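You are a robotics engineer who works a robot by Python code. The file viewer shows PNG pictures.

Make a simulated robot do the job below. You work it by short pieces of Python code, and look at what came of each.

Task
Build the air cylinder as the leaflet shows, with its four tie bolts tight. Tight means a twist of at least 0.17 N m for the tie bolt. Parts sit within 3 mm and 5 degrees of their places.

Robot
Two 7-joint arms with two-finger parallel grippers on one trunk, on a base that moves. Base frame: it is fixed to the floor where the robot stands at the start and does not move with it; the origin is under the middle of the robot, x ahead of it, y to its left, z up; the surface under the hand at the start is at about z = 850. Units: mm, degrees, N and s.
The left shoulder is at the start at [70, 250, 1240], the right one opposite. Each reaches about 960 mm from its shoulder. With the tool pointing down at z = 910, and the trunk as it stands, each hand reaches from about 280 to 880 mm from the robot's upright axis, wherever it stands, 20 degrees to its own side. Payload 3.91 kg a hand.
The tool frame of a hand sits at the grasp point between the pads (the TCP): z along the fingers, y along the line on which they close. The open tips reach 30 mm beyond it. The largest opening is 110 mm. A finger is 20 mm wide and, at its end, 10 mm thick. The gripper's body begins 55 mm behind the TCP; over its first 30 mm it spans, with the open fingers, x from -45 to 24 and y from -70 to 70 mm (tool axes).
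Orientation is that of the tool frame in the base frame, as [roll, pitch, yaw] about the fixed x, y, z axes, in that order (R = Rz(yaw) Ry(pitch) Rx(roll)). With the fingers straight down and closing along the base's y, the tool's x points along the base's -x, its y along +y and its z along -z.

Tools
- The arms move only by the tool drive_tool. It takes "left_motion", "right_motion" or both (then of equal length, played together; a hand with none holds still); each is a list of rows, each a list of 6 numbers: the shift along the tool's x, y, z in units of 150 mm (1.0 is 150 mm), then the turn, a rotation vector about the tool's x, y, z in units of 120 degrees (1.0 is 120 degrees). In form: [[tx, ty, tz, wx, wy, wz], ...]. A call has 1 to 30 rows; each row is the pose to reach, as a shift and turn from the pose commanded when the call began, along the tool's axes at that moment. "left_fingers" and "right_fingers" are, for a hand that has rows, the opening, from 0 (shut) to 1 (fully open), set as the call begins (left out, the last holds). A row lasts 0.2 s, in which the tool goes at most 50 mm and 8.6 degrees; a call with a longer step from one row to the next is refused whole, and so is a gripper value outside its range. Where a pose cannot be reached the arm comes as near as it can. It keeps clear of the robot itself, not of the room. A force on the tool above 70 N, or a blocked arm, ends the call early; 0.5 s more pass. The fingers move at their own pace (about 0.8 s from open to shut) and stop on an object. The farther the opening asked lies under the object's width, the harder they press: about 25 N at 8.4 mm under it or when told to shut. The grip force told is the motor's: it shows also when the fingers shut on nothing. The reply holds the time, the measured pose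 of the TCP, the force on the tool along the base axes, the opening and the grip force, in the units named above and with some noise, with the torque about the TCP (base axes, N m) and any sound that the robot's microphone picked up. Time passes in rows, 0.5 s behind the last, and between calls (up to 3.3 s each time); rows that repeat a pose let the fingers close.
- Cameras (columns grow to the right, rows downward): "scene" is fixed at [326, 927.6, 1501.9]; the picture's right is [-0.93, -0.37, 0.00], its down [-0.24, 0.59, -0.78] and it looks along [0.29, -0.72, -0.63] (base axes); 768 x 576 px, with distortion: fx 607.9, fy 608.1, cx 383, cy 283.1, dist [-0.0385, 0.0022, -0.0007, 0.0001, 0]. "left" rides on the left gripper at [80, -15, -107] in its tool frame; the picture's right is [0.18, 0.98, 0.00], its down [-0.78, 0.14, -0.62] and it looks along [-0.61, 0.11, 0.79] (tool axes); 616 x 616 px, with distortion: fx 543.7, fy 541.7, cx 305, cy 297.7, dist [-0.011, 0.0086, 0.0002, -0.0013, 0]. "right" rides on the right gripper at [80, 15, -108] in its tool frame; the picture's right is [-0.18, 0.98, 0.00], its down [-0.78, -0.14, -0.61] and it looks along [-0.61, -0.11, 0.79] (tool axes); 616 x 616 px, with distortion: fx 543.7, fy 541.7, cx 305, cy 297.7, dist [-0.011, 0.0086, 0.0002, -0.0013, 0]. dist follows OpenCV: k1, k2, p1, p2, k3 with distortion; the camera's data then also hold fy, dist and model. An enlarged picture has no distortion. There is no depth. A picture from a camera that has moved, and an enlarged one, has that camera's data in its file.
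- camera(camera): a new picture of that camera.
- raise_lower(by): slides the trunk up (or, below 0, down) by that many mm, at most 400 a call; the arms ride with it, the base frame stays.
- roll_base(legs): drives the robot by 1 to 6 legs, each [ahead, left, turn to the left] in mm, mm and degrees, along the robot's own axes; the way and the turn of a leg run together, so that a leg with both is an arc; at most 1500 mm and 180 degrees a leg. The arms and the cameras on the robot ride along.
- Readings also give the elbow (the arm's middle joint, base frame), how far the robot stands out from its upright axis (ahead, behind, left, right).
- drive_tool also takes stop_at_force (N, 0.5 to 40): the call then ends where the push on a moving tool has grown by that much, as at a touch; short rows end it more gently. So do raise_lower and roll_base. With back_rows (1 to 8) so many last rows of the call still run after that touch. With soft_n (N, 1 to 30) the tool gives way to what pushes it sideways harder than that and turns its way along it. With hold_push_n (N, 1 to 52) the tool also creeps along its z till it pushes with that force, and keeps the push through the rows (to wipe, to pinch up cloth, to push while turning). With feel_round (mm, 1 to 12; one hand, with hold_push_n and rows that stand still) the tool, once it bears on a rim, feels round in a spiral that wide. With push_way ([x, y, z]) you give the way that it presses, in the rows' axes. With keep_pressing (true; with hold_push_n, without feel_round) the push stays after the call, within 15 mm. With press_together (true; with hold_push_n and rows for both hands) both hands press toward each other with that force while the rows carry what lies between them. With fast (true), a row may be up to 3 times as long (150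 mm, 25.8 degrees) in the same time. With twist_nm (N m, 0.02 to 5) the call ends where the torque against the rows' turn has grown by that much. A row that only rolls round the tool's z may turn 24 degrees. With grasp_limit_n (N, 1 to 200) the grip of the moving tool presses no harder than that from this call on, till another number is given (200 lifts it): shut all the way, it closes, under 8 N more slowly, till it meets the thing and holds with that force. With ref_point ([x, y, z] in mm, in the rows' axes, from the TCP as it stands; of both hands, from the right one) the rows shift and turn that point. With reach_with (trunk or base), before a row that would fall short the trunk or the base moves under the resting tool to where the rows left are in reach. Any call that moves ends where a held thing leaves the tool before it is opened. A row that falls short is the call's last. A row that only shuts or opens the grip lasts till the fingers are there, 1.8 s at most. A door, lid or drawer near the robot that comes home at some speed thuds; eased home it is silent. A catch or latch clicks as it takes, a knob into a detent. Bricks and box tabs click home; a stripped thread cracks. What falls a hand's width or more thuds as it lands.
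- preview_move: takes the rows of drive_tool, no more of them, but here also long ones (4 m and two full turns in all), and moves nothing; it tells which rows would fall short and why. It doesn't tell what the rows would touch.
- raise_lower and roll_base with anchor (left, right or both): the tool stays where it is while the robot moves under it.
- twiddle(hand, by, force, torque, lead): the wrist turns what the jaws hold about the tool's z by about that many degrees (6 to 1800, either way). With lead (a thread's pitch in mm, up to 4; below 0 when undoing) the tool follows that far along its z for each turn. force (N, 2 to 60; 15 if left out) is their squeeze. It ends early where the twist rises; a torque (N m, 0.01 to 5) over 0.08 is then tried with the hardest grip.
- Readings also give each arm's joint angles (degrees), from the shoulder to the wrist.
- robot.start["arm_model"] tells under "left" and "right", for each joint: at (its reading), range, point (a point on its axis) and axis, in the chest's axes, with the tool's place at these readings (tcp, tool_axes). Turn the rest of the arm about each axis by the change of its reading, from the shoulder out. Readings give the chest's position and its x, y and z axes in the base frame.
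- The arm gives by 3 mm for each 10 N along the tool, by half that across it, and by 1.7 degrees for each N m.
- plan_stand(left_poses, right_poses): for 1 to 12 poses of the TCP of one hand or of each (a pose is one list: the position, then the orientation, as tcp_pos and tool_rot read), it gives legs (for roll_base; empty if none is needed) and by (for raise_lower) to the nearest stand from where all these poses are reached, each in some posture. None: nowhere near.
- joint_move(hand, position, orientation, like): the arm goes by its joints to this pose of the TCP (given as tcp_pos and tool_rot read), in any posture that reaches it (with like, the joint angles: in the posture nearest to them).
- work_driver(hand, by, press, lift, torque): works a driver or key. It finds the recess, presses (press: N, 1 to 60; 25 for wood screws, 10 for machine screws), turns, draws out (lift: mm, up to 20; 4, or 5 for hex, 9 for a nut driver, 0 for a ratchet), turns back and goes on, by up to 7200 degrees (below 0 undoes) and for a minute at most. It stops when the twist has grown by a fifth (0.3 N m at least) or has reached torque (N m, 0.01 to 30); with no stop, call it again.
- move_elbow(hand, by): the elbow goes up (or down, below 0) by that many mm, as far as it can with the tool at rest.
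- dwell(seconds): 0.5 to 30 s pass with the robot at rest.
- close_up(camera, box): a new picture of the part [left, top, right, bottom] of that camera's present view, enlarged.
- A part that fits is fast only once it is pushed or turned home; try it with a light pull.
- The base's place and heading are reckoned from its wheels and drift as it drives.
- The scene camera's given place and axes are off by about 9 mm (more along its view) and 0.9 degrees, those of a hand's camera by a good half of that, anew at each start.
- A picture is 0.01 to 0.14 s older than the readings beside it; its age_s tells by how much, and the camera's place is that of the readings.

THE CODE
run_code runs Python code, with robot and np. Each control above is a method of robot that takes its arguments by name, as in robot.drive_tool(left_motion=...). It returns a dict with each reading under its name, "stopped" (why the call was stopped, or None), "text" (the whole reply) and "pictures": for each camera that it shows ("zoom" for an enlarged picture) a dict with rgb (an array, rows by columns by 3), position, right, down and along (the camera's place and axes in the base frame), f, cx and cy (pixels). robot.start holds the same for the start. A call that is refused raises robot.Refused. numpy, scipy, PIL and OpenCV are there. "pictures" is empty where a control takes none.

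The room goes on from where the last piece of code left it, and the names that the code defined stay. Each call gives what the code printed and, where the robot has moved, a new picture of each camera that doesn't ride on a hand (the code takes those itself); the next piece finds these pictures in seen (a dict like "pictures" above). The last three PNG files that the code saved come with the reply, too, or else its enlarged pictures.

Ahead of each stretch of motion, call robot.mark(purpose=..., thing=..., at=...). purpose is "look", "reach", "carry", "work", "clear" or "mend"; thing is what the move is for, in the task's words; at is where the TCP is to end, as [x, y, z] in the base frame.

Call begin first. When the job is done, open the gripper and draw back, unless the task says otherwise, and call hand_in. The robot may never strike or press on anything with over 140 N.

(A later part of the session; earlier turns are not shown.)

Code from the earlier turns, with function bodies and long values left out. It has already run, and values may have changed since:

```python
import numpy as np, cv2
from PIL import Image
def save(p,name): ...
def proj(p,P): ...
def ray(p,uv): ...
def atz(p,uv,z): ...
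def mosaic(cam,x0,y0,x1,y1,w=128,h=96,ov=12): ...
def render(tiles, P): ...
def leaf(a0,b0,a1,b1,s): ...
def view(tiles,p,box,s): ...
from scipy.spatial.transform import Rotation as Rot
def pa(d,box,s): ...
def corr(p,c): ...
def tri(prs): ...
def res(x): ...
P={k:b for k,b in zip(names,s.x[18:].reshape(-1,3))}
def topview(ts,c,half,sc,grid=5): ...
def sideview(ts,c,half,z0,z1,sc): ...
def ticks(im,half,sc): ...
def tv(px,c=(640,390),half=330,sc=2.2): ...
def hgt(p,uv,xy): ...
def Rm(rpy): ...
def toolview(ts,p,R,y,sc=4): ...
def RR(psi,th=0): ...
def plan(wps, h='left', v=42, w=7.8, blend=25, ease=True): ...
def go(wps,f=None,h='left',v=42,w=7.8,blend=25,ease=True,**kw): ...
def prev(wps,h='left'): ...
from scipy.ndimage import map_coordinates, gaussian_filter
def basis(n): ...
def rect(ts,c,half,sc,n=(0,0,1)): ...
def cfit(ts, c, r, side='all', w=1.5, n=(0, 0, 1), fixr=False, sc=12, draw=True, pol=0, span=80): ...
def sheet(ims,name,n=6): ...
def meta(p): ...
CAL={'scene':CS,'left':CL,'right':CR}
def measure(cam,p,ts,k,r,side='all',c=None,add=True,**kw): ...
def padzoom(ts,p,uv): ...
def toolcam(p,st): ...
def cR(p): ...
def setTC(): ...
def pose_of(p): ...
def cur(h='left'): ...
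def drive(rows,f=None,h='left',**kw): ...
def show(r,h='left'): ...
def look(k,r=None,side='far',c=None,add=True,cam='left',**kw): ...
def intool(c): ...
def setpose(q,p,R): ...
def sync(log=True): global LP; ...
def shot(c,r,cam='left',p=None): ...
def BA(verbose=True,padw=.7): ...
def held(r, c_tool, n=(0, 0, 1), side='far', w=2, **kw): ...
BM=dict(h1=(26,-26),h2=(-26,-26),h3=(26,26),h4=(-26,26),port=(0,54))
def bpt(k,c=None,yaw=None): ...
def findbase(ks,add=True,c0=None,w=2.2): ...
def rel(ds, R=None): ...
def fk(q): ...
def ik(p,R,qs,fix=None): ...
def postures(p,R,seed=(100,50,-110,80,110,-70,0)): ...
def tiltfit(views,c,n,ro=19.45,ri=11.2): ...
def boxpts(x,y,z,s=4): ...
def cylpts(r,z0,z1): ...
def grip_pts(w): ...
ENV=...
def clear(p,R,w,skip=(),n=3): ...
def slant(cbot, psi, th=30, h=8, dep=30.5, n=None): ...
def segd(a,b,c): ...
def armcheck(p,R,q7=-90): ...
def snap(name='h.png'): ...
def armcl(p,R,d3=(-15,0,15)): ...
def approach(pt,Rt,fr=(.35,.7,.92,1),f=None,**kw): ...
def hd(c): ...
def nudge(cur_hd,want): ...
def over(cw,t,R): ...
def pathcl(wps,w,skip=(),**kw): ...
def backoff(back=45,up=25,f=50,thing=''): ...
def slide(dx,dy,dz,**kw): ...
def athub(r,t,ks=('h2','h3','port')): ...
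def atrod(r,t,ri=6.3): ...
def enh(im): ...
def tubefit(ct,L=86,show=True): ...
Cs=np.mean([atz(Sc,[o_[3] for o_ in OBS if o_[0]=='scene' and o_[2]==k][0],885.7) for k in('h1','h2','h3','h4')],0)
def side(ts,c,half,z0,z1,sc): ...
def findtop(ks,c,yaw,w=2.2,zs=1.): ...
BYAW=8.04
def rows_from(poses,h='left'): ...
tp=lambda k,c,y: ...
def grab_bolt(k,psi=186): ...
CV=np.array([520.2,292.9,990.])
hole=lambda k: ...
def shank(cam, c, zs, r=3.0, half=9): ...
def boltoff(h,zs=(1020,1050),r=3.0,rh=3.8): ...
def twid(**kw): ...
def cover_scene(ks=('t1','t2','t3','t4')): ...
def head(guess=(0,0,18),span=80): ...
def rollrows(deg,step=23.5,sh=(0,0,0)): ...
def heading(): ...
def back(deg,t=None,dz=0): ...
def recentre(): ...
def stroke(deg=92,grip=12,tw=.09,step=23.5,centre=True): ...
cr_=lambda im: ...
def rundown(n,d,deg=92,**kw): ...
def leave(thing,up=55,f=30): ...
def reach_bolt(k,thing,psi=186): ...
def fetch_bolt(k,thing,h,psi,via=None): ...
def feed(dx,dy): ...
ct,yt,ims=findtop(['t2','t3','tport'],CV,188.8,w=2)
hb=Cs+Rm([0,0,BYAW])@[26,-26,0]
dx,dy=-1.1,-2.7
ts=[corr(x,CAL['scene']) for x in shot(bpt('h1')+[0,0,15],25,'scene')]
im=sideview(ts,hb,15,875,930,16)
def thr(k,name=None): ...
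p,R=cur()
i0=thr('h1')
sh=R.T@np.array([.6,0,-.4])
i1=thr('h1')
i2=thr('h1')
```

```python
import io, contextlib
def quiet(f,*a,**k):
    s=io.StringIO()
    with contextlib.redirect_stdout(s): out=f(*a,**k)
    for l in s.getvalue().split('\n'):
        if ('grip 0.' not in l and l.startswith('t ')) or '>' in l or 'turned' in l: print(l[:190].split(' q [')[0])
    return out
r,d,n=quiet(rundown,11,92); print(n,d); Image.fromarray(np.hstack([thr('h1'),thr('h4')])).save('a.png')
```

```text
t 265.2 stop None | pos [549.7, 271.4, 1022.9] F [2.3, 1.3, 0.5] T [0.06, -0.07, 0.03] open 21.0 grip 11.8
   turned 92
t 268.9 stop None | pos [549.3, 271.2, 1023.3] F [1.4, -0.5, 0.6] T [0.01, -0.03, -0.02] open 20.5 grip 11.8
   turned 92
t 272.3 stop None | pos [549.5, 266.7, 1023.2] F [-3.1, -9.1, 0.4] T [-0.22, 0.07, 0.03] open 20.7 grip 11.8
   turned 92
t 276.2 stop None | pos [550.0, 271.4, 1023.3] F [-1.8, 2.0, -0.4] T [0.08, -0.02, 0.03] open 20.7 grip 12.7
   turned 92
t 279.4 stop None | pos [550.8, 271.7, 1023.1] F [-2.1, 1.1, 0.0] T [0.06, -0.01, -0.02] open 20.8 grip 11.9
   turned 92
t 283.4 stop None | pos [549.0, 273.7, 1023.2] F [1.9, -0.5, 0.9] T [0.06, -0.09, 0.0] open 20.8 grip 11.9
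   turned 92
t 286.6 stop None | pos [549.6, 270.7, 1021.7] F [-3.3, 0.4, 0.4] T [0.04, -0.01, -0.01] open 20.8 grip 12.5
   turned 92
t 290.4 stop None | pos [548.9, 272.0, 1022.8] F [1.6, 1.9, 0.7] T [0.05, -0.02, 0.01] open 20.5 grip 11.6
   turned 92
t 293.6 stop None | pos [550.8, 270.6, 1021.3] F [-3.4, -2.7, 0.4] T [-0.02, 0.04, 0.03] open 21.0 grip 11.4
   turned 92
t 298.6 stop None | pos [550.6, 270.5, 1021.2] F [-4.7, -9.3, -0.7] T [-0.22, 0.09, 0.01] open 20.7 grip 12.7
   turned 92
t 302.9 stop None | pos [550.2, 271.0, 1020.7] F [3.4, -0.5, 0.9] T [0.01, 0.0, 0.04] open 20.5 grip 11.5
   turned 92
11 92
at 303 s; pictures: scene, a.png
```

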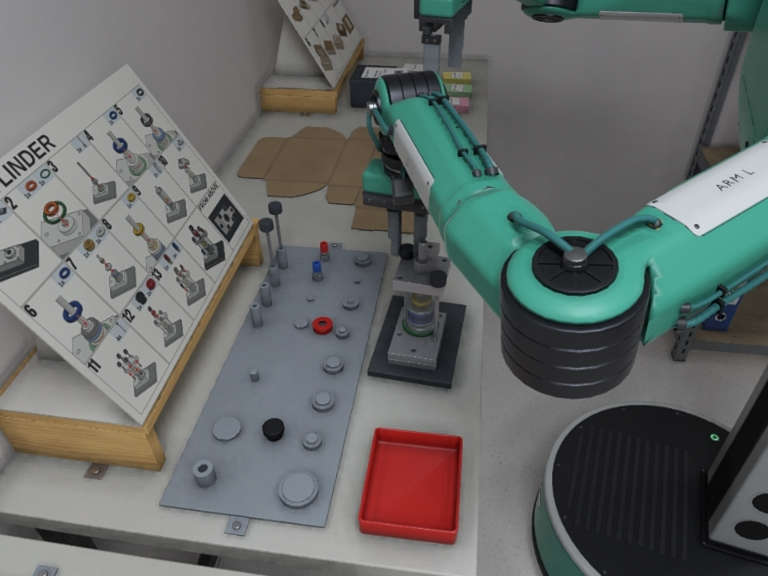

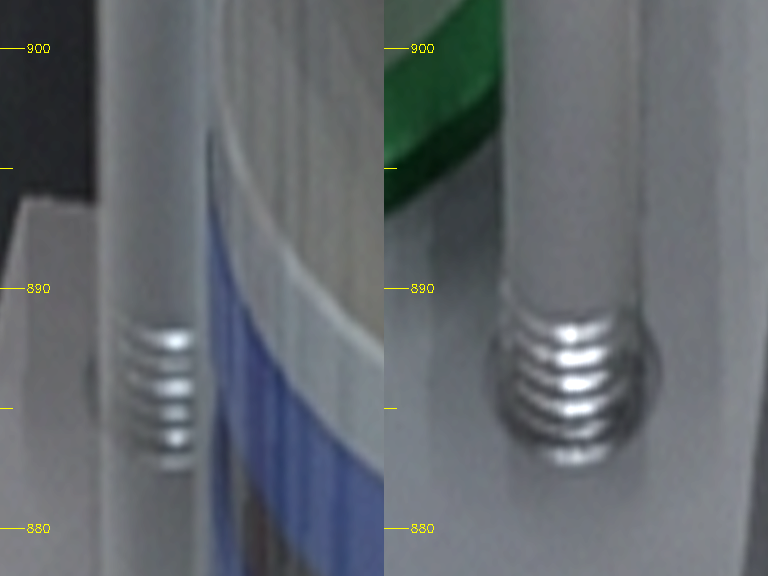

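```python
def head2(zt=18.3):
    # head centre in the tool frame: fixed radius, depth as given; several starts, best fit wins
    p,R=cur(); c=p+R@[0,0,zt]; ts=[corr(x,CAL['left']) for x in shot(c,19)]; best=None
    for ox,oy in((0,0),(1.5,0),(-1.5,0),(0,1.5),(0,-1.5)):
        cc,rr,inl,im=cfit(ts,c+R@[ox,oy,0],11.0,'far',w=1.2,span=88)
        sc_=inl-abs(rr-11)*.7
        if best is None or sc_>best[0]: best=(sc_,cc,rr,inl,im)
    _,cc,rr,inl,im=best; o=ts[0]['position']; cs=o+(cc-o)*(1+.5*(11/rr-1)); t=R.T@(cs-p)
    ok=inl>.8 and abs(rr-11)<.25; print('head',t,'r %.2f inl %.2f'%(rr,inl),ok); return t,ok,im
def stroke(deg=92,grip=12,tw=.09,step=23.5,centre=True):
    sh=np.zeros(3)
    if centre:
        t,ok,a=head2()
        if ok: sh=np.array([np.clip(t[0],-2,2)*.7,np.clip(t[1],-2,2)*.7,np.clip(t[2]-18.1,-.6,.6)])
        if np.abs(sh).max()<.3: sh*=0
    r0=[float(x) for x in np.r_[sh/150,0,0,0]]
    h0=heading(); r=drive([r0]*(2 if sh.any() else 1)+rollrows(deg,step,sh),f=0,grasp_limit_n=grip,twist_nm=tw); d=(h0-heading()+180)%360-180; print('   turned %.0f'%d); return r,d
r,d,n=rundown(3,92); print(n,d); Image.fromarray(np.hstack([thr('h1'),thr('h4')])).save('a.png')
pts=cover_scene(('t2','t3'))
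for k in('h3','port','h2'): look(k,4.4 if k=='port' else 3.57,'all',c=Cs+Rm([0,0,BYAW])@np.r_[BM[k],0],w=2,add=False,cam='scene'); print('   was',Cs+Rm([0,0,BYAW])@np.r_[BM[k],0])
```

```text
t 304.6 stop None | pos [549.7, 271.0, 1021.1] F [-0.5, -0.7, 0.9] T [0.02, 0.0, 0.02] open 28.6 grip 0.1 q [73.0, 53.2, -74.8, 109.6, 80.8, -94.5, 61.6]
   pose [ 549.39  270.89 1021.14] [-179.81   -0.02 -173.15] cam-reading [-0.62 -0.22  0.08]
head [-0.35  0.33 18.63] r 10.94 inl 0.99 True
t 306.9 stop stopped in row 5 (left hand): the torque grew by the amount asked; the commanded pose is now the measured one | pos [549.4, 271.9, 1021.4] F [-1.1, -3.1, -0.4] T [0.03, -0.01, -0.12] open 20.7 grip 11.7 q [74.2, 53.6, -76.4, 109.3, 81.6, -93.6, 21.2]
   > stopped in row 5 (left hand): the torque grew by the amount asked; the commanded pose is now the measured one
   pose [ 549.64  271.59 1021.51] [-179.54   -0.1   146.72] cam-reading [ 0.48 -0.62  0.22]
   turned 40
1 40.12787277764491
scene t2 [542.56 322.03 990.  ] r 3.69 inl 1.00
scene t3 [497.9  263.56 990.  ] r 3.73 inl 0.96
scene h3 [542.37 322.52 885.7 ] r 3.52 inl 0.96
   was [542.03 322.44 885.7 ]
scene port [512.43 346.33 885.7 ] r 4.35 inl 0.99
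   was [512.37 346.53 885.7 ]
scene h2 [498.57 263.31 885.7 ] r 3.49 inl 0.93
   was [497.82 263.68 885.7 ]
at 307 s; pictures: scene, a.png
```

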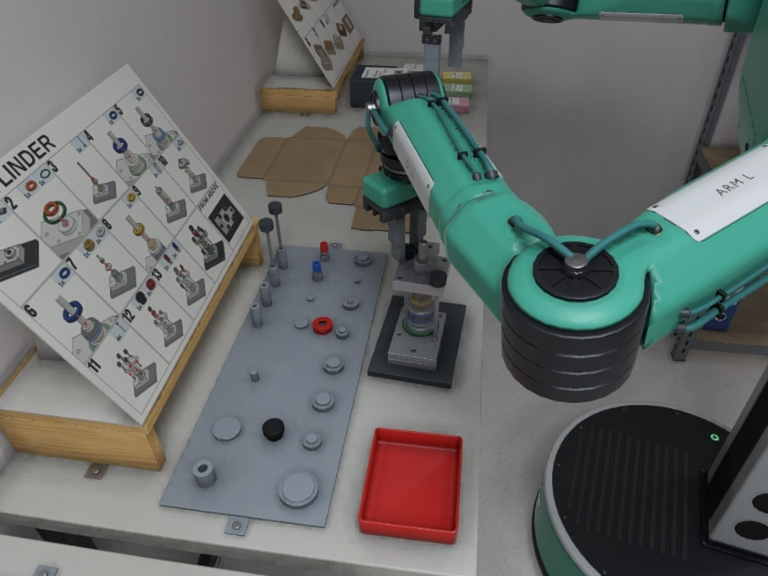

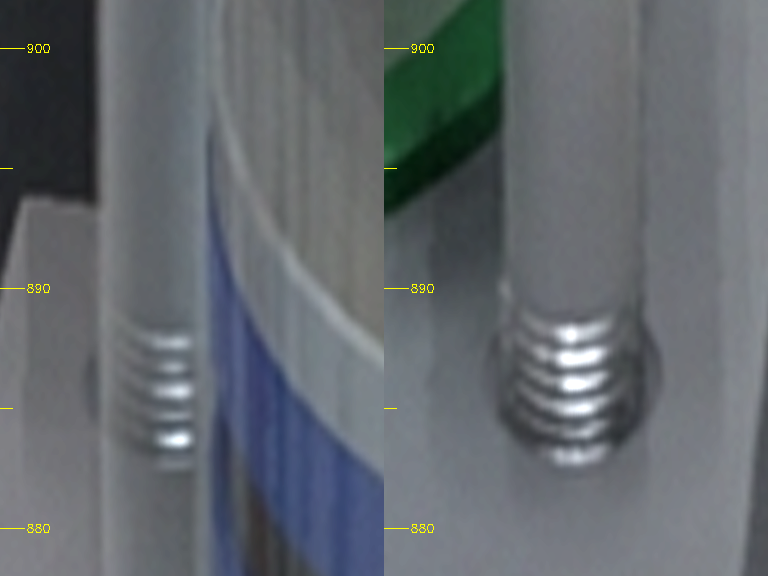

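```python
r=twid(by=48,force=25,torque=0.24,lead=1.0); print(r['text'].split('\n')[-4:],heading())
Image.fromarray(np.hstack([thr('h1'),thr('h4')])).save('a.png')
```

```text
t 311.5 stop None | pos [549.3, 272.0, 1021.6] F [-0.4, -0.5, -0.5] T [-0.01, 0.0, -0.02] open 32.4 grip 0.2 q [69.1, 52.6, -69.4, 109.4, 79.7, -97.2, -26.9]
   > fingers rolled: 48.0
   > strokes: 1
{'left_mean force': [0.37, 0.48, 0.21], 'right_mean force': [-0.29, -0.17, -0.1], 'fingers rolled': 48.0, 'strokes': 1}
   pose [ 549.51  271.62 1021.44] [-179.58    0.44   99.28] cam-reading [ 0.41 -0.75 -0.32]
['chest position: [5.3, 1.1, 1255.6]', 'chest axes: [[1.0, 0.0, -0.0042], [0.0, 1.0, -0.0013], [0.0042, 0.0013, 1.0]]', 'fingers rolled: 48.0', 'strokes: 1'] 99.28359155007729
at 312 s; pictures: scene, a.png
```

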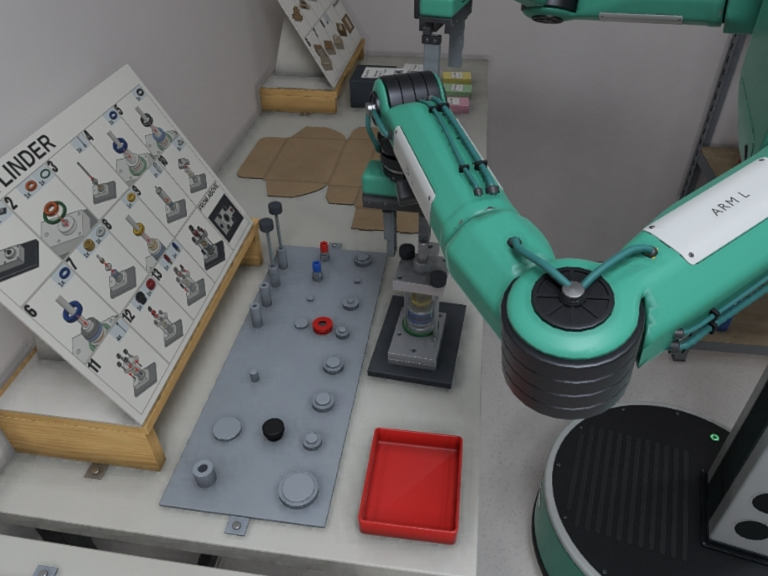

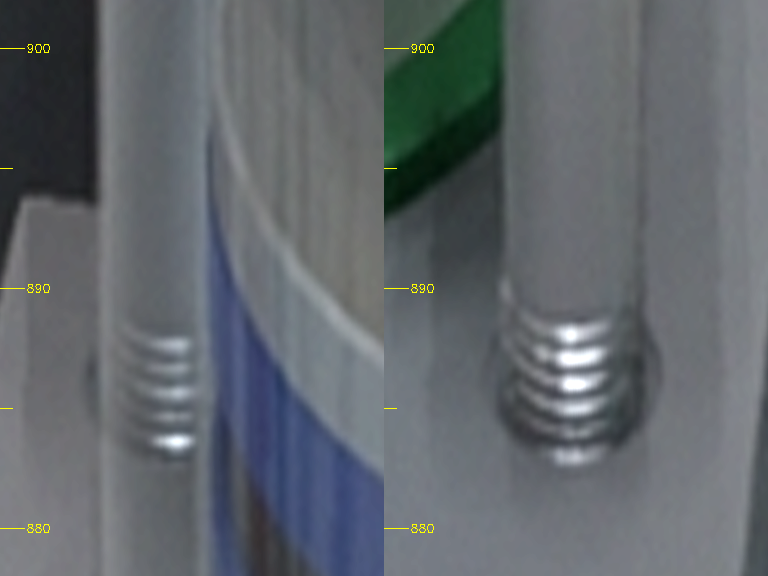

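```python
back(86)
def ribs(name=None):
    p,R=cur(); t,ok,a=head2(); c=p+R@t; ts=[corr(x,CAL['left']) for x in shot(c,19)]
    d=ts[0]['position']-c; a0=np.arctan2(d[1],d[0]); A,Z=np.meshgrid(a0+np.radians(np.arange(-50,50,.25)),np.linspace(-3,-10,30))
    im=render(ts,c+np.stack([11*np.cos(A),11*np.sin(A),Z],-1)).astype(float).mean((0,2)); im-=gaussian_filter(im,30)
    best=max(((abs(np.sum(im*np.exp(1j*n*A[0]))),n) for n in range(16,37))); n=best[1]; ph=np.degrees(np.angle(np.sum(im*np.exp(1j*n*A[0]))))/n
    print('ribs',n,'phase %.1f'%ph); return ph
ribs(); r,d=stroke(80,grip=200,tw=.22,step=4)
Image.fromarray(np.hstack([thr('h1'),thr('h4')])).save('a.png')
```

```text
t 313.0 stop None | pos [550.3, 272.3, 1020.7] F [0.1, 0.2, -0.3] T [0.02, -0.05, -0.01] open 29.3 grip 0.0 q [64.3, 51.4, -63.7, 109.5, 76.9, -100.0, 58.5]
   pose [ 550.17  271.67 1020.78] [-179.59   -0.06 -174.79] cam-reading [-0.26 -1.27  0.16]
head [ 0.1   0.01 18.14] r 11.03 inl 0.97 True
ribs 24 phase 1.6
head [ 0.12  0.01 18.12] r 11.03 inl 0.97 True
t 318.0 stop stopped in row 18 (left hand): the torque grew by the amount asked; the commanded pose is now the measured one | pos [550.5, 272.8, 1020.6] F [2.2, -0.5, 0.4] T [0.0, -0.09, -0.09] open 20.7 grip 24.9 q [67.4, 52.2, -67.4, 109.4, 78.6, -98.6, -1.9]
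   > stopped in row 18 (left hand): the torque grew by the amount asked; the commanded pose is now the measured one
   pose [ 549.72  272.3  1020.81] [-179.55   -0.15  124.32] cam-reading [-1.56 -0.99  0.43]
   turned 61
at 318 s; pictures: scene, a.png
```

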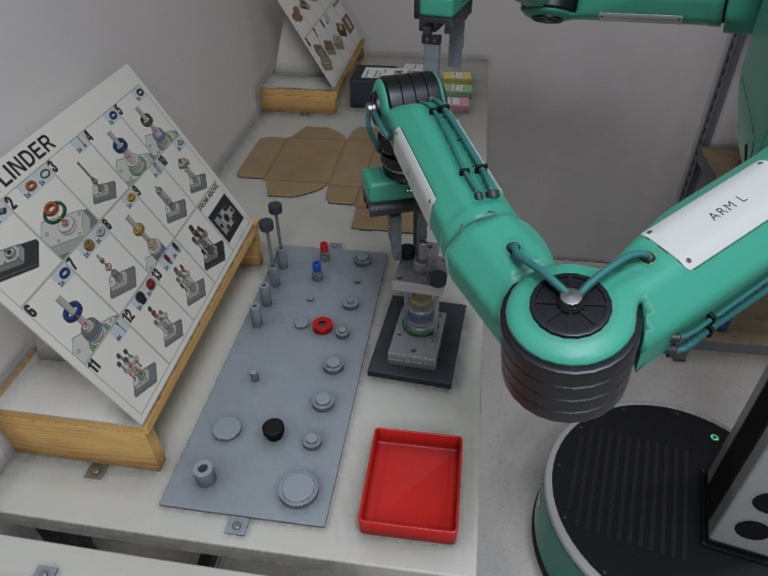

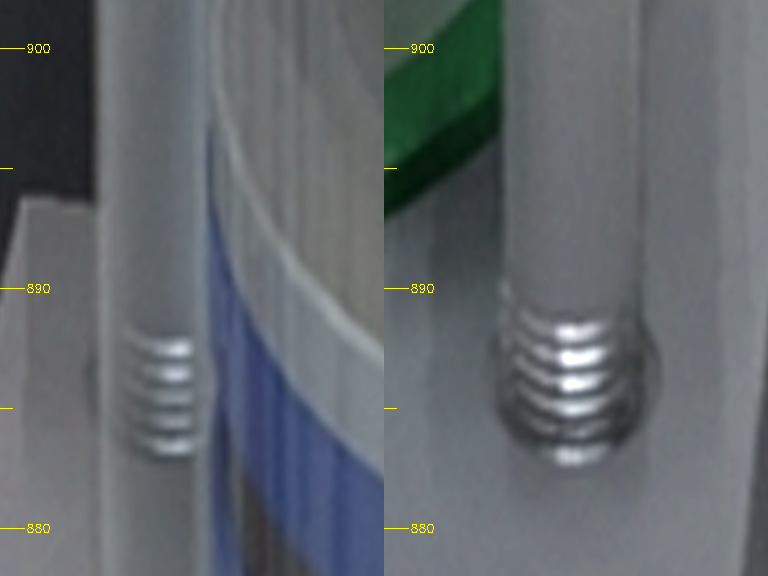

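```python
r=drive(rollrows(22,4),twist_nm=.45); print(r['left_torque'],heading())
```

```text
t 320.3 stop None | pos [550.6, 273.1, 1020.5] F [2.4, 2.7, -0.5] T [0.04, -0.03, 0.27] open 20.3 grip 24.7 q [68.0, 52.2, -68.2, 109.5, 78.6, -98.4, -22.7]
   pose [ 550.18  272.14 1020.99] [-179.77   -0.19  103.32] cam-reading [-0.84 -1.91  0.99]
[0.04, -0.03, 0.27] 103.31708107203491
at 320 s; pictures: scene
```

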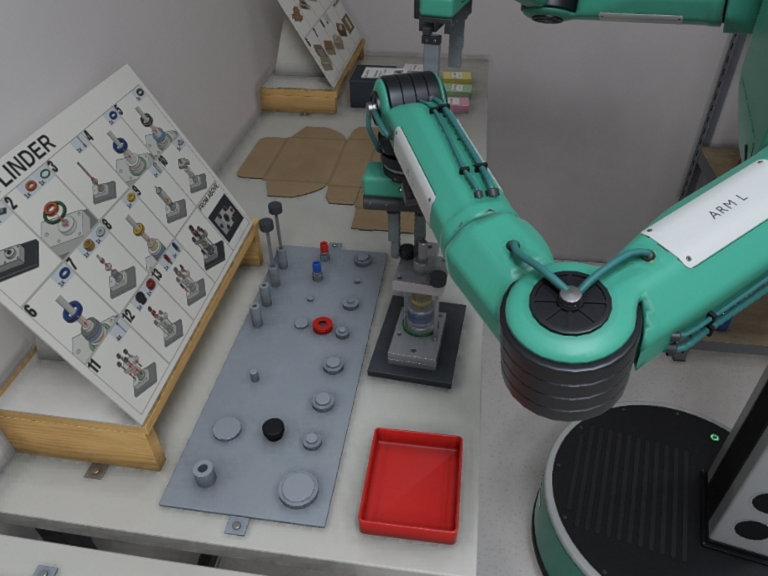

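```python
ENV['h1']=(np.array([549.6,271]),11,1005)
leave('tie bolt 2')
a=reach_bolt('b2','tie bolt 3'); snap(); print(armcl(P['b2']+[0,0,18],RR(186),(0,)))
```

```text
t 321.7 stop None | pos [550.7, 272.2, 1077.3] F [0.1, -0.1, 0.4] T [0.02, -0.01, 0.01] open 30.6 grip 0.0 q [72.4, 51.9, -65.2, 109.8, 83.3, -103.7, -22.4]
   pose [ 550.06  272.44 1077.57] [-179.72   -0.17  102.75] cam-reading [-1.27  0.47  0.53]
room [(18.3, 'rod', 0), (21.0, 'b2', 23)] of 24
t 324.9 stop None | pos [788.4, 252.7, 1025.5] F [0.2, 0.2, 0.0] T [0.02, -0.03, 0.02] open 36.5 grip 0.1 q [78.2, 22.5, -67.1, 50.1, 69.8, -96.4, 30.2]
   pose [ 789.01  252.63 1025.47] [-179.67   -0.06 -174.09] cam-reading [ 1.22 -0.15 -0.07]
left b2 [789.25 253.6  980.9 ] r 10.96 inl 0.95
b2 head [789.33 253.62 981.24]
[789.25 253.6  980.9 ] [439.7, 385.5, 1184.0]
[([76, 22, -67, 48, 69, -94, 29], 93)]
at 325 s; pictures: scene, h.png
```

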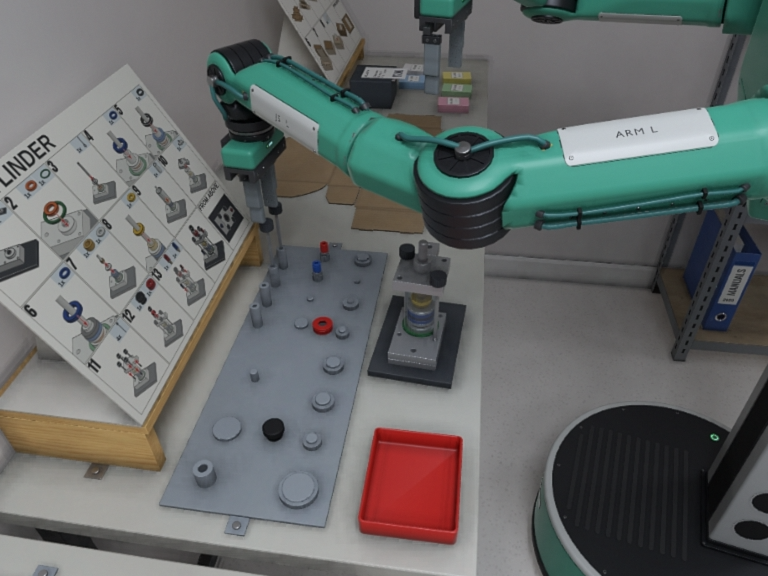

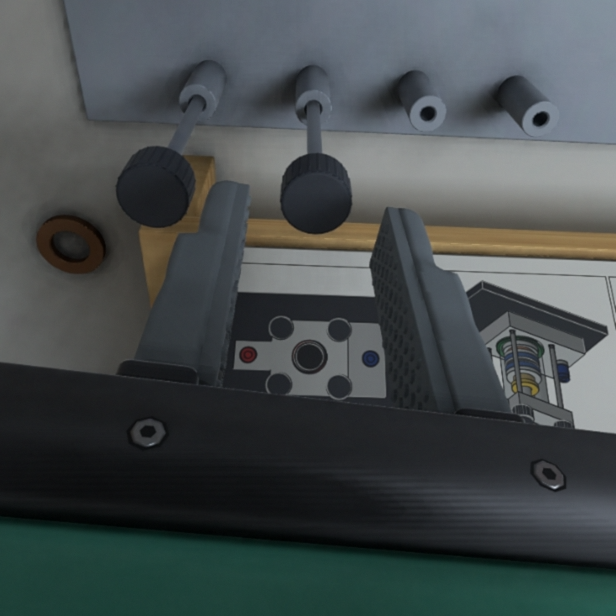

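```python
pts=cover_scene(('t2','t3')); h=pts['t2'].copy()
t=fetch_bolt('b2','tie bolt 3',h,188,via=np.array([580,318.])); snap()
X=boltoff(h,(1022,1050,1075),r=2.85)
```

```text
scene t2 [542.62 322.45 990.  ] r 3.68 inl 0.97
scene t3 [498.2  263.84 990.  ] r 3.69 inl 0.99
t 325.9 stop None | pos [790.0, 252.8, 1001.0] F [-0.6, 0.2, -0.7] T [-0.01, 0.0, -0.01] open 36.5 grip 0.1 q [76.4, 22.1, -67.3, 49.2, 68.8, -94.7, 29.7]
   pose [ 788.93  253.01 1000.53] [ 179.78   -0.33 -174.1 ] cam-reading [-2.13  0.43 -0.94]
in tool [-0.44  0.3  19.13] world [789.22 253.42 981.39] inl 0.96
head [-0.59  0.33 19.38]
t 326.9 stop None | pos [789.5, 252.7, 999.8] F [0.0, 0.2, -0.4] T [0.01, -0.03, -0.04] open 20.5 grip 24.7 q [76.5, 21.9, -67.3, 48.9, 68.8, -94.7, 29.5]
   pose [ 789.47  253.24 1000.59] [ 179.84   -0.28 -174.2 ] cam-reading [-0.07  1.08  1.58]
t 329.5 stop None | pos [541.3, 321.6, 1145.4] F [0.8, 0.4, -1.0] T [0.0, -0.03, 0.0] open 20.5 grip 25.3 q [78.5, 57.7, -63.3, 109.5, 89.6, -107.6, 58.3]
   pose [ 541.32  321.5  1145.88] [-179.76    0.07 -172.01] cam-reading [ 0.04 -0.21  0.96]
left hole [541.56 321.79 990.  ] r 3.90 inl 0.82
left [ 0.34 -0.94] [1.28 1.12 0.83]
scene hole [542.62 322.44 990.  ] r 3.69 inl 1.00
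scene [-0.94 -0.34] [-0.05  0.1   0.18]
shank minus hole at (1022, 1050, 1075) [[ 0.49 -1.19]
 [ 0.29 -1.08]
 [ 0.11 -0.85]]
at 330 s; pictures: scene, h.png, a.png
```

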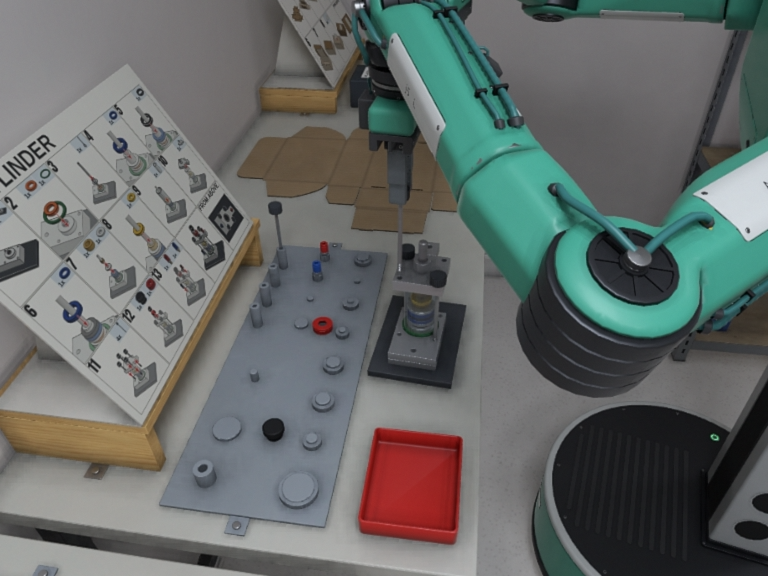

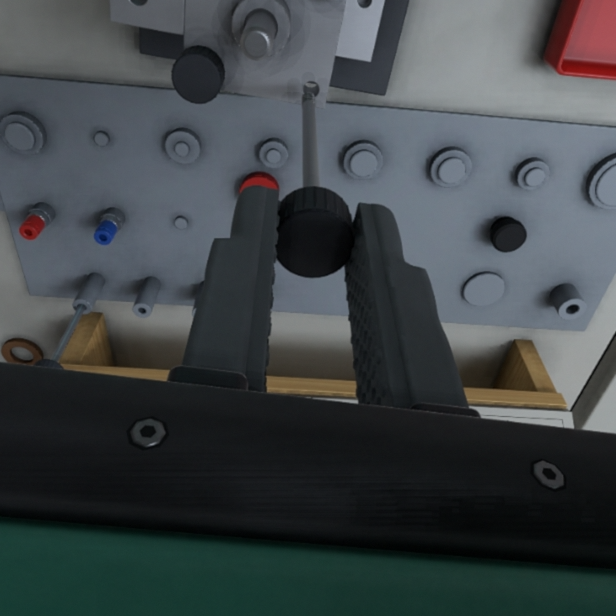

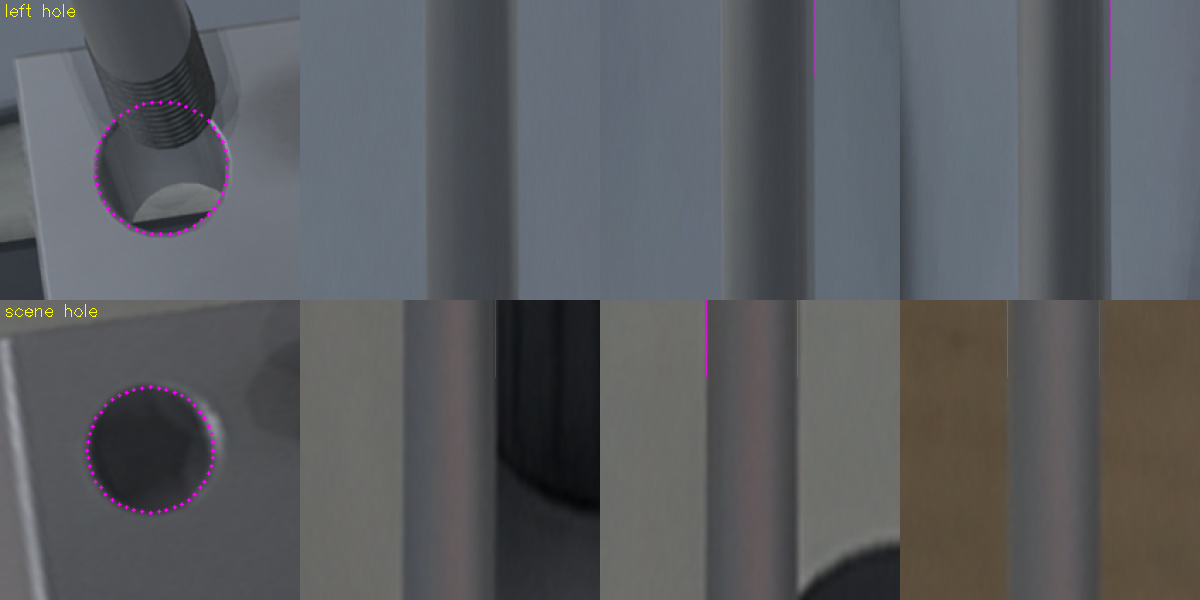

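```python
def feed1(X,zs=(1022,1050,1075),tz=145.):
    p,R=cur(); A=np.polyfit(np.array(zs,float),X,1); ztip=p[2]-tz; e=A[0]*ztip+A[1]; sl=A[0]
    w=np.array([sl[1],-sl[0],0]); Q=Rot.from_rotvec(w).as_matrix(); d=-e-sl*tz; print('tip off',e,'lean deg',np.degrees(sl),'tcp shift',d)
    D=ztip-893
    r=drive(rows_from([(p+[d[0],d[1],-z],Q@R) for z in (1,4,8,14,24,55,85,D-6,D)]),stop_at_force=4); p,R=cur(); print('tip',p[2]-tz); return r
def basecheck(k):
    hb=Cs+Rm([0,0,BYAW])@np.r_[BM[k],0]; ims=[]
    a,cc=look(k,3.57,'all',c=hb,w=2,add=False,cam='scene'); u_,m,i2=shank('scene',cc,(912,925),2.85); print('scene',u_,m); sheet([a]+i2,'a.png'); t,ok,a=head2(19); p,R=cur(); print('head at',p+R@t)
r=feed1(X,tz=146.5); basecheck('h3'); snap()
```

```text
tip off [ 0.64 -1.36] lean deg [-0.4   0.37] tcp shift [0.39 0.42]
t 334.4 stop None | pos [542.3, 324.1, 1037.9] F [0.7, -1.0, -1.0] T [-0.01, 0.02, 0.04] open 20.5 grip 24.9 q [72.8, 59.6, -72.6, 110.2, 82.5, -95.4, 57.0]
   pose [ 542.19  323.07 1037.69] [ 179.86   -0.1  -171.98] cam-reading [-0.22 -2.05 -0.42]
tip 891.1907648827637
scene h3 [542.42 322.39 885.7 ] r 3.60 inl 0.80
scene [-0.94 -0.34] [ 3.87 -0.3 ]
head [ 0.1  -0.14 19.71] r 10.87 inl 0.76 False
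head at [ 542.08  322.97 1017.98]
at 334 s; pictures: scene, a.png, h.png
```

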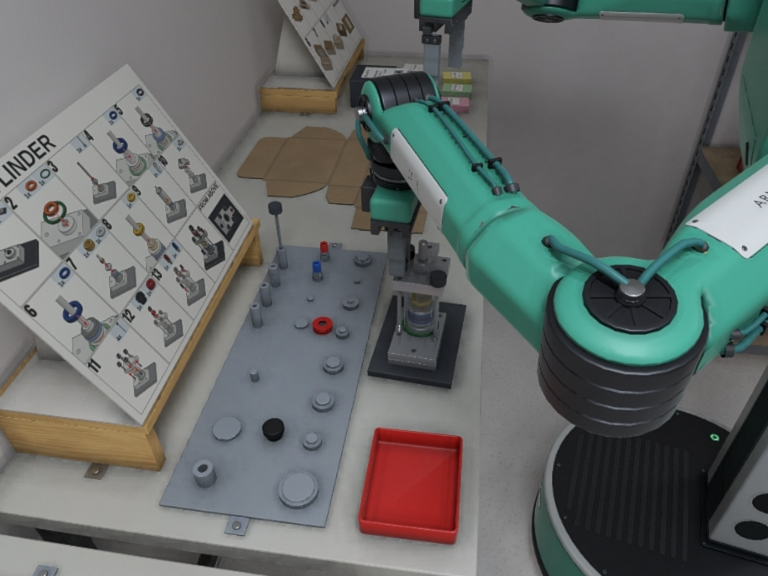

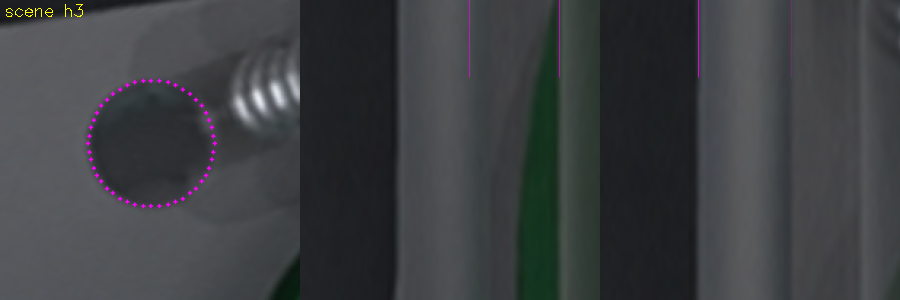

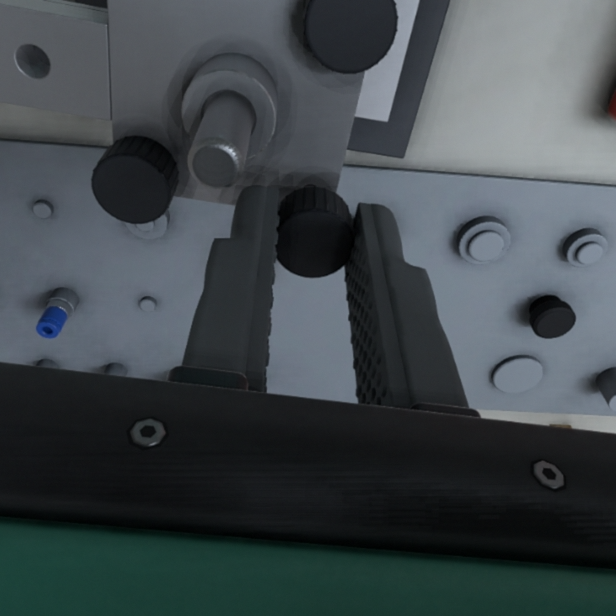

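```python
dx,dy=-.1,-.4
r=drive(rel([[dx,dy,-z] for z in (3,6,9,11,13,14.5)]),stop_at_force=4); p,R=cur(); print('tip',p[2]-146.8)
def thr(k):
    hb=Cs+Rm([0,0,BYAW])@np.r_[BM[k],0]+[.3,-.1,0]; ts=[corr(x,CAL['scene']) for x in shot(hb+[0,0,5],15,'scene')]
    return np.clip(sideview(ts,hb,8,878,902,24)*1.6,0,255).astype(np.uint8)
i0=thr('h3'); Image.fromarray(np.hstack([i0,thr('h4')])).save('a.png')
```

```text
t 336.1 stop stopped in row 6 (left hand): the force on the tool changed by as much as was asked; the commanded pose now lies on the row's line, as far along as the tool got | pos [542.8, 323.4, 1026.0] F [0.0, -2.3, 1.0] T [-0.04, 0.0, 0.03] open 20.5 grip 25.6 q [71.6, 59.6, -72.9, 110.0, 81.5, -94.2, 56.7]
   > stopped in row 6 (left hand): the force on the tool changed by as much as was asked; the commanded pose now lies on the row's line, as far along as the tool got
   pose [ 542.46  323.05 1026.22] [ 179.83   -0.12 -172.05] cam-reading [-0.69 -0.7   0.44]
tip 879.4202552965983
at 336 s; pictures: scene, a.png
```

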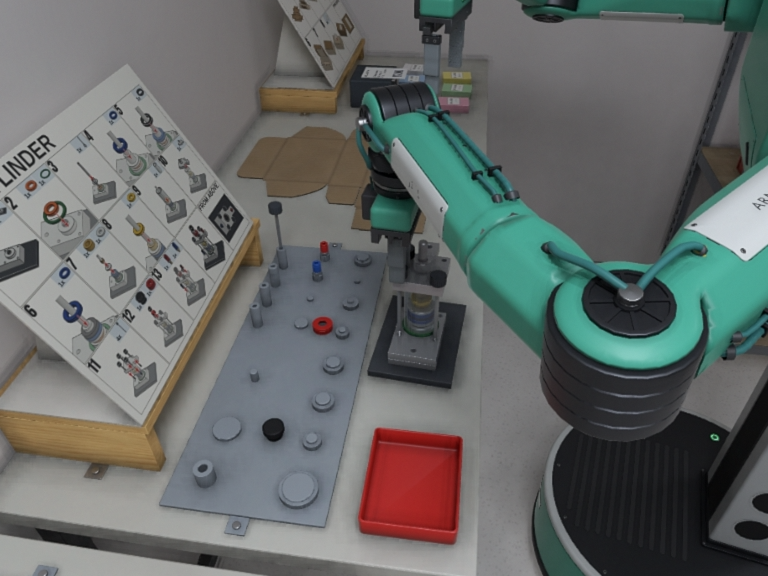

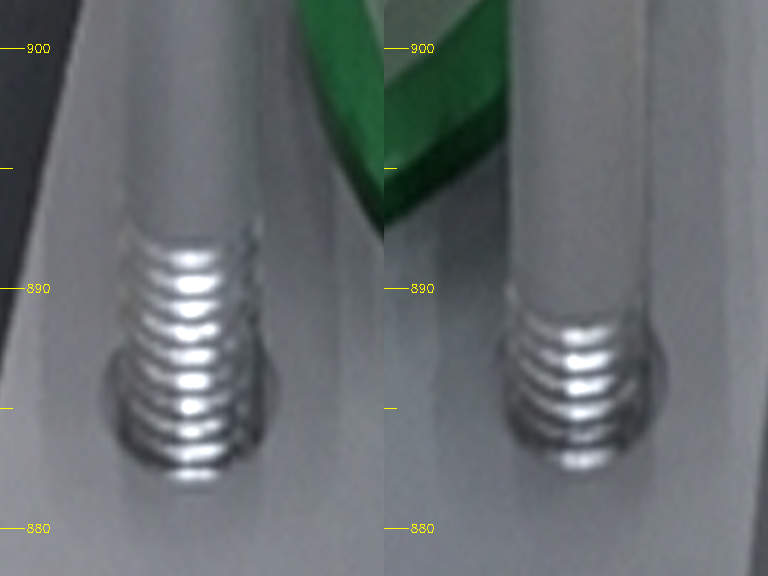

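```python
p,R=cur(); robot.mark(purpose='work',thing='tie bolt 3',at=list(p))
r,d,n=rundown(3,92); Image.fromarray(np.hstack([i0,thr('h3')])).save('a.png')
```

```text
t 337.7 stop None | pos [542.9, 323.2, 1025.7] F [0.4, 0.1, 0.1] T [0.03, -0.04, 0.0] open 28.6 grip 0.1 q [68.6, 58.9, -68.8, 109.9, 80.5, -96.5, 148.8]
   pose [ 542.6   322.99 1025.92] [179.81   0.33 -79.82] cam-reading [-0.6  -0.42  0.44]
head [-0.01 -0.1  18.92] r 10.89 inl 0.99 True
t 339.7 stop None | pos [543.1, 323.3, 1026.1] F [1.9, 0.1, 2.9] T [-0.06, -0.04, 0.03] open 20.8 grip 11.6 q [71.2, 59.5, -72.5, 110.1, 80.9, -94.4, 56.8]
   pose [ 543.41  322.67 1026.16] [ 179.67    0.19 -172.2 ] cam-reading [ 0.62 -1.25  0.12]
   turned 92
t 341.6 stop None | pos [542.9, 323.1, 1026.1] F [-0.2, 0.4, -0.6] T [0.04, -0.01, -0.02] open 29.3 grip 0.1 q [68.2, 58.9, -68.7, 109.9, 80.1, -96.2, 148.8]
   pose [ 542.71  323.19 1026.05] [179.83   0.26 -79.69] cam-reading [-0.38  0.18 -0.09]
head [-0.01 -0.41 19.23] r 10.84 inl 0.97 True
t 343.7 stop None | pos [543.1, 323.4, 1025.7] F [1.1, 1.7, 1.1] T [0.0, -0.01, 0.03] open 20.9 grip 12.0 q [71.7, 59.5, -73.1, 110.0, 81.4, -94.2, 57.1]
   pose [ 542.78  322.97 1025.74] [ 179.79   -0.03 -171.9 ] cam-reading [-0.64 -0.86  0.08]
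   turned 92
t 345.4 stop None | pos [543.3, 322.0, 1025.5] F [0.5, 0.5, -0.4] T [-0.04, -0.06, -0.01] open 29.2 grip 0.0 q [67.8, 58.6, -68.1, 109.8, 79.9, -96.7, 148.8]
   pose [ 543.    322.45 1025.84] [179.78   0.48 -79.74] cam-reading [-0.6   0.91  0.69]
head [ 0.02 -0.04 18.99] r 10.88 inl 1.00 True
t 347.4 stop None | pos [543.6, 323.4, 1025.4] F [-2.6, -0.1, -0.7] T [-0.01, 0.04, 0.04] open 21.0 grip 11.7 q [70.9, 59.2, -72.2, 109.8, 81.0, -94.8, 56.7]
   pose [ 542.75  323.32 1025.06] [ 179.65   -0.23 -172.15] cam-reading [-1.71 -0.15 -0.68]
   turned 92
at 347 s; pictures: scene, a.png
```

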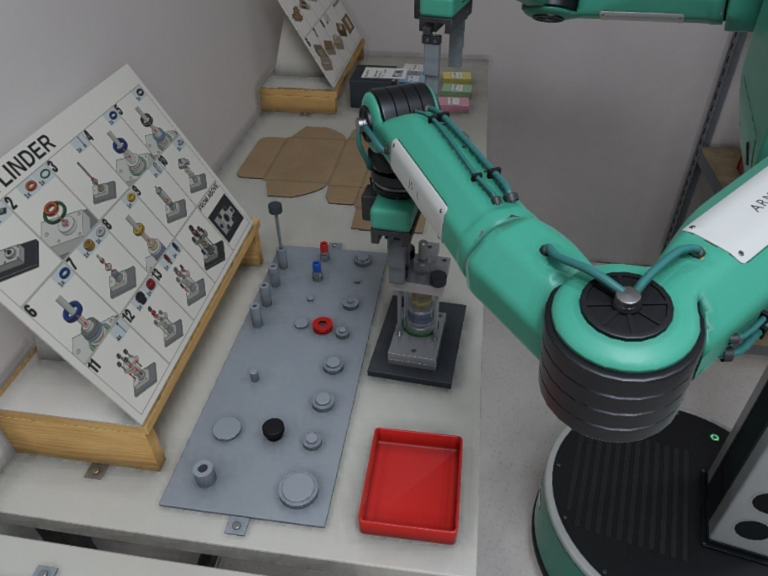

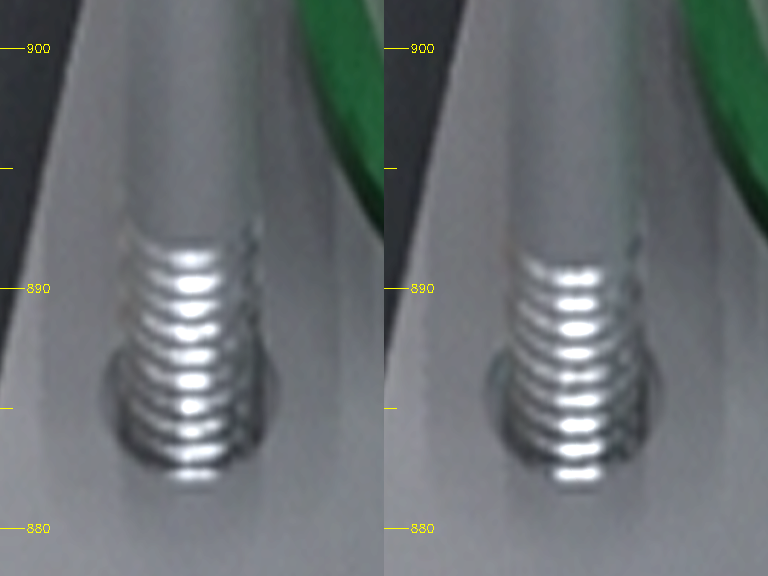

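```python
r,d,n=quiet(rundown,13,92); print(n,d,heading()); Image.fromarray(np.hstack([thr('h3'),thr('h4')])).save('a.png')
```

```text
t 351.2 stop None | pos [542.0, 323.1, 1024.7] F [-1.3, -2.7, 0.3] T [-0.05, 0.02, 0.07] open 21.4 grip 11.7
   turned 92
t 355.1 stop None | pos [542.9, 322.6, 1023.2] F [1.2, 2.1, -0.3] T [0.03, -0.07, -0.04] open 21.3 grip 12.0
   turned 92
t 358.9 stop None | pos [542.9, 322.4, 1021.4] F [-1.4, -2.7, 0.0] T [-0.01, 0.02, 0.0] open 21.2 grip 11.9
   turned 92
t 362.7 stop None | pos [542.7, 322.6, 1022.4] F [-2.3, -0.4, -0.4] T [-0.04, 0.04, 0.0] open 21.3 grip 12.1
   turned 92
t 366.2 stop None | pos [542.9, 323.4, 1023.1] F [-2.5, -0.1, 0.3] T [0.06, 0.03, 0.02] open 21.1 grip 11.6
   turned 92
t 370.6 stop None | pos [542.0, 322.0, 1021.7] F [0.0, 2.9, -2.3] T [0.01, -0.02, -0.02] open 21.0 grip 11.4
   turned 92
t 374.9 stop None | pos [542.3, 321.9, 1021.8] F [-2.0, 1.7, 1.0] T [0.05, 0.04, 0.0] open 20.5 grip 12.0
   turned 92
t 379.2 stop None | pos [543.4, 322.9, 1022.2] F [2.4, -1.5, -0.4] T [0.01, -0.04, -0.02] open 20.7 grip 12.1
   turned 92
t 383.4 stop None | pos [542.3, 322.1, 1021.8] F [-1.0, -2.4, 0.3] T [-0.15, -0.03, -0.01] open 21.1 grip 11.5
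   turned 92
t 387.3 stop None | pos [542.7, 323.8, 1020.5] F [3.3, -0.6, 0.4] T [-0.01, -0.08, 0.01] open 20.9 grip 11.8
   turned 92
t 391.1 stop None | pos [543.1, 321.7, 1020.3] F [1.6, -1.6, -0.6] T [0.03, 0.02, -0.02] open 20.9 grip 12.8
   turned 92
t 394.6 stop None | pos [542.5, 322.8, 1021.9] F [0.1, -2.8, 1.1] T [-0.08, 0.04, 0.04] open 20.8 grip 11.7
   turned 92
t 398.7 stop stopped in row 5 (left hand): the torque grew by the amount asked; the commanded pose is now the measured one | pos [543.3, 323.2, 1020.8] F [-2.5, 1.7, 0.1] T [0.06, 0.05, -0.0
   > stopped in row 5 (left hand): the torque grew by the amount asked; the commanded pose is now the measured one
   turned 57
13 56.966293462920845 223.32001815891337
at 399 s; pictures: scene, a.png
```

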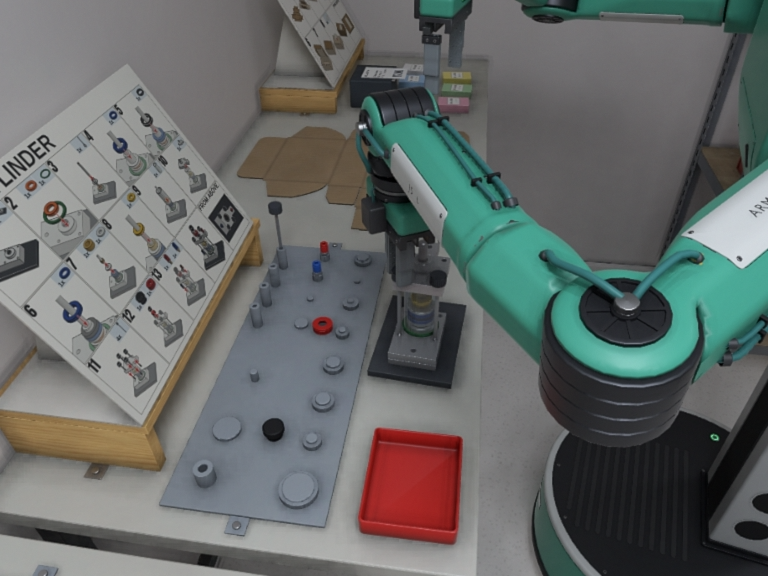

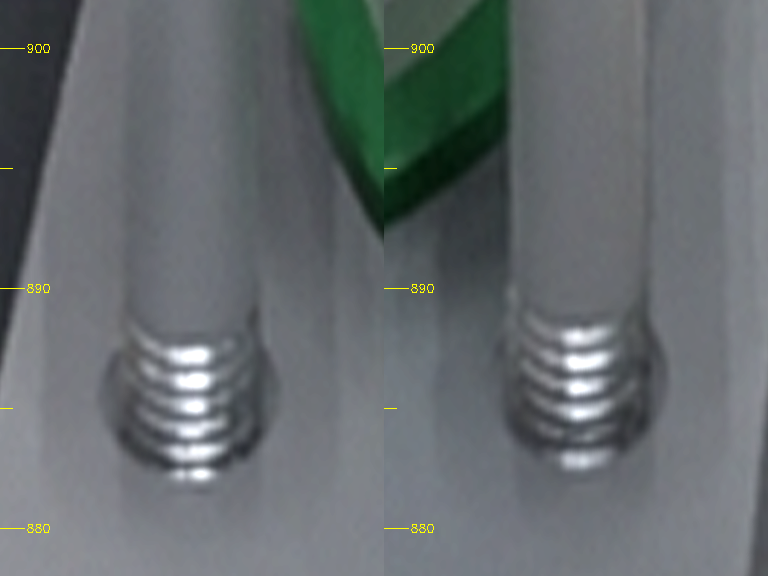

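```python
import inspect
print(cur(), heading())
```

```text
(array([ 543.56,  323.57, 1020.68]), array([[-0.73, -0.69, -0.  ],
       [-0.69,  0.73,  0.01],
       [-0.  ,  0.01, -1.  ]])) 223.32001815891337
at 399 s; pictures: none, as the robot has not moved
```

```python
r,d=stroke(34,grip=200,tw=.3,step=6,centre=False); print(heading())
back(90); print(heading())
r,d=stroke(56,grip=200,tw=.24,step=5); print(heading(), r['stopped'], r['left_torque'])
```

```text
t 400.4 stop None | pos [543.3, 322.9, 1020.7] F [1.3, 2.8, 0.1] T [0.06, -0.03, 0.1] open 20.3 grip 24.1 q [70.6, 59.3, -72.1, 110.0, 80.7, -94.5, 58.4]
   pose [ 542.74  322.62 1020.57] [ 179.78    0.14 -170.48] cam-reading [-1.12 -0.56 -0.26]
   turned 34
189.52247820748812
t 402.0 stop None | pos [542.5, 321.5, 1020.5] F [-0.1, -0.3, 0.4] T [-0.02, -0.03, -0.01] open 29.4 grip 0.0 q [67.8, 58.8, -68.7, 109.9, 79.7, -95.9, 148.1]
   pose [ 542.03  321.77 1020.86] [179.84   0.32 -80.48] cam-reading [-0.94  0.53  0.72]
279.5242088872624
head [-0.45 -0.4  18.29] r 11.00 inl 1.00 True
t 406.6 stop None | pos [542.8, 322.0, 1020.3] F [-3.5, -2.4, -0.6] T [-0.03, 0.1, 0.17] open 20.0 grip 25.5 q [70.5, 59.3, -71.5, 109.7, 81.3, -94.8, 92.2]
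   pose [ 542.77  322.53 1020.64] [ 179.83   -0.19 -136.26] cam-reading [-0.05  1.05  0.68]
   turned 56
223.73753459471592 None [-0.03, 0.1, 0.17]
at 407 s; pictures: scene, 976_zoom.png
```

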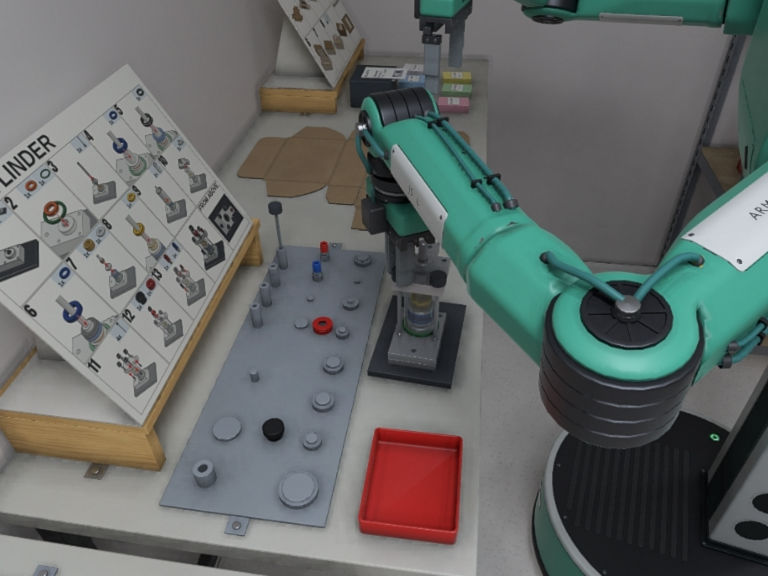

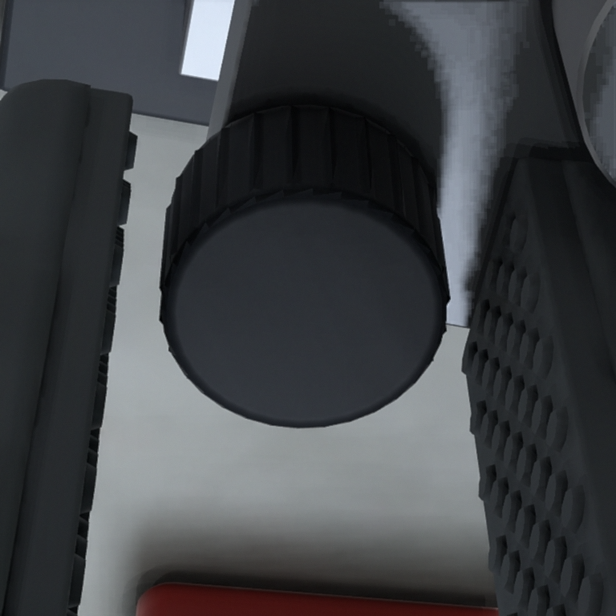

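```python
r=drive(rollrows(32,5),twist_nm=.45); print(heading(), r['stopped'], r['left_torque'])
```

```text
t 408.4 stop None | pos [543.3, 323.3, 1019.0] F [-0.7, -2.6, 0.1] T [0.05, -0.02, 0.26] open 20.4 grip 25.0 q [70.4, 59.5, -72.3, 109.7, 80.9, -93.9, 60.2]
   pose [ 543.15  323.23 1019.91] [ 179.99   -0.17 -168.28] cam-reading [-0.3  -0.13  1.81]
191.72010323246903 None [0.05, -0.02, 0.26]
at 408 s; pictures: scene
```

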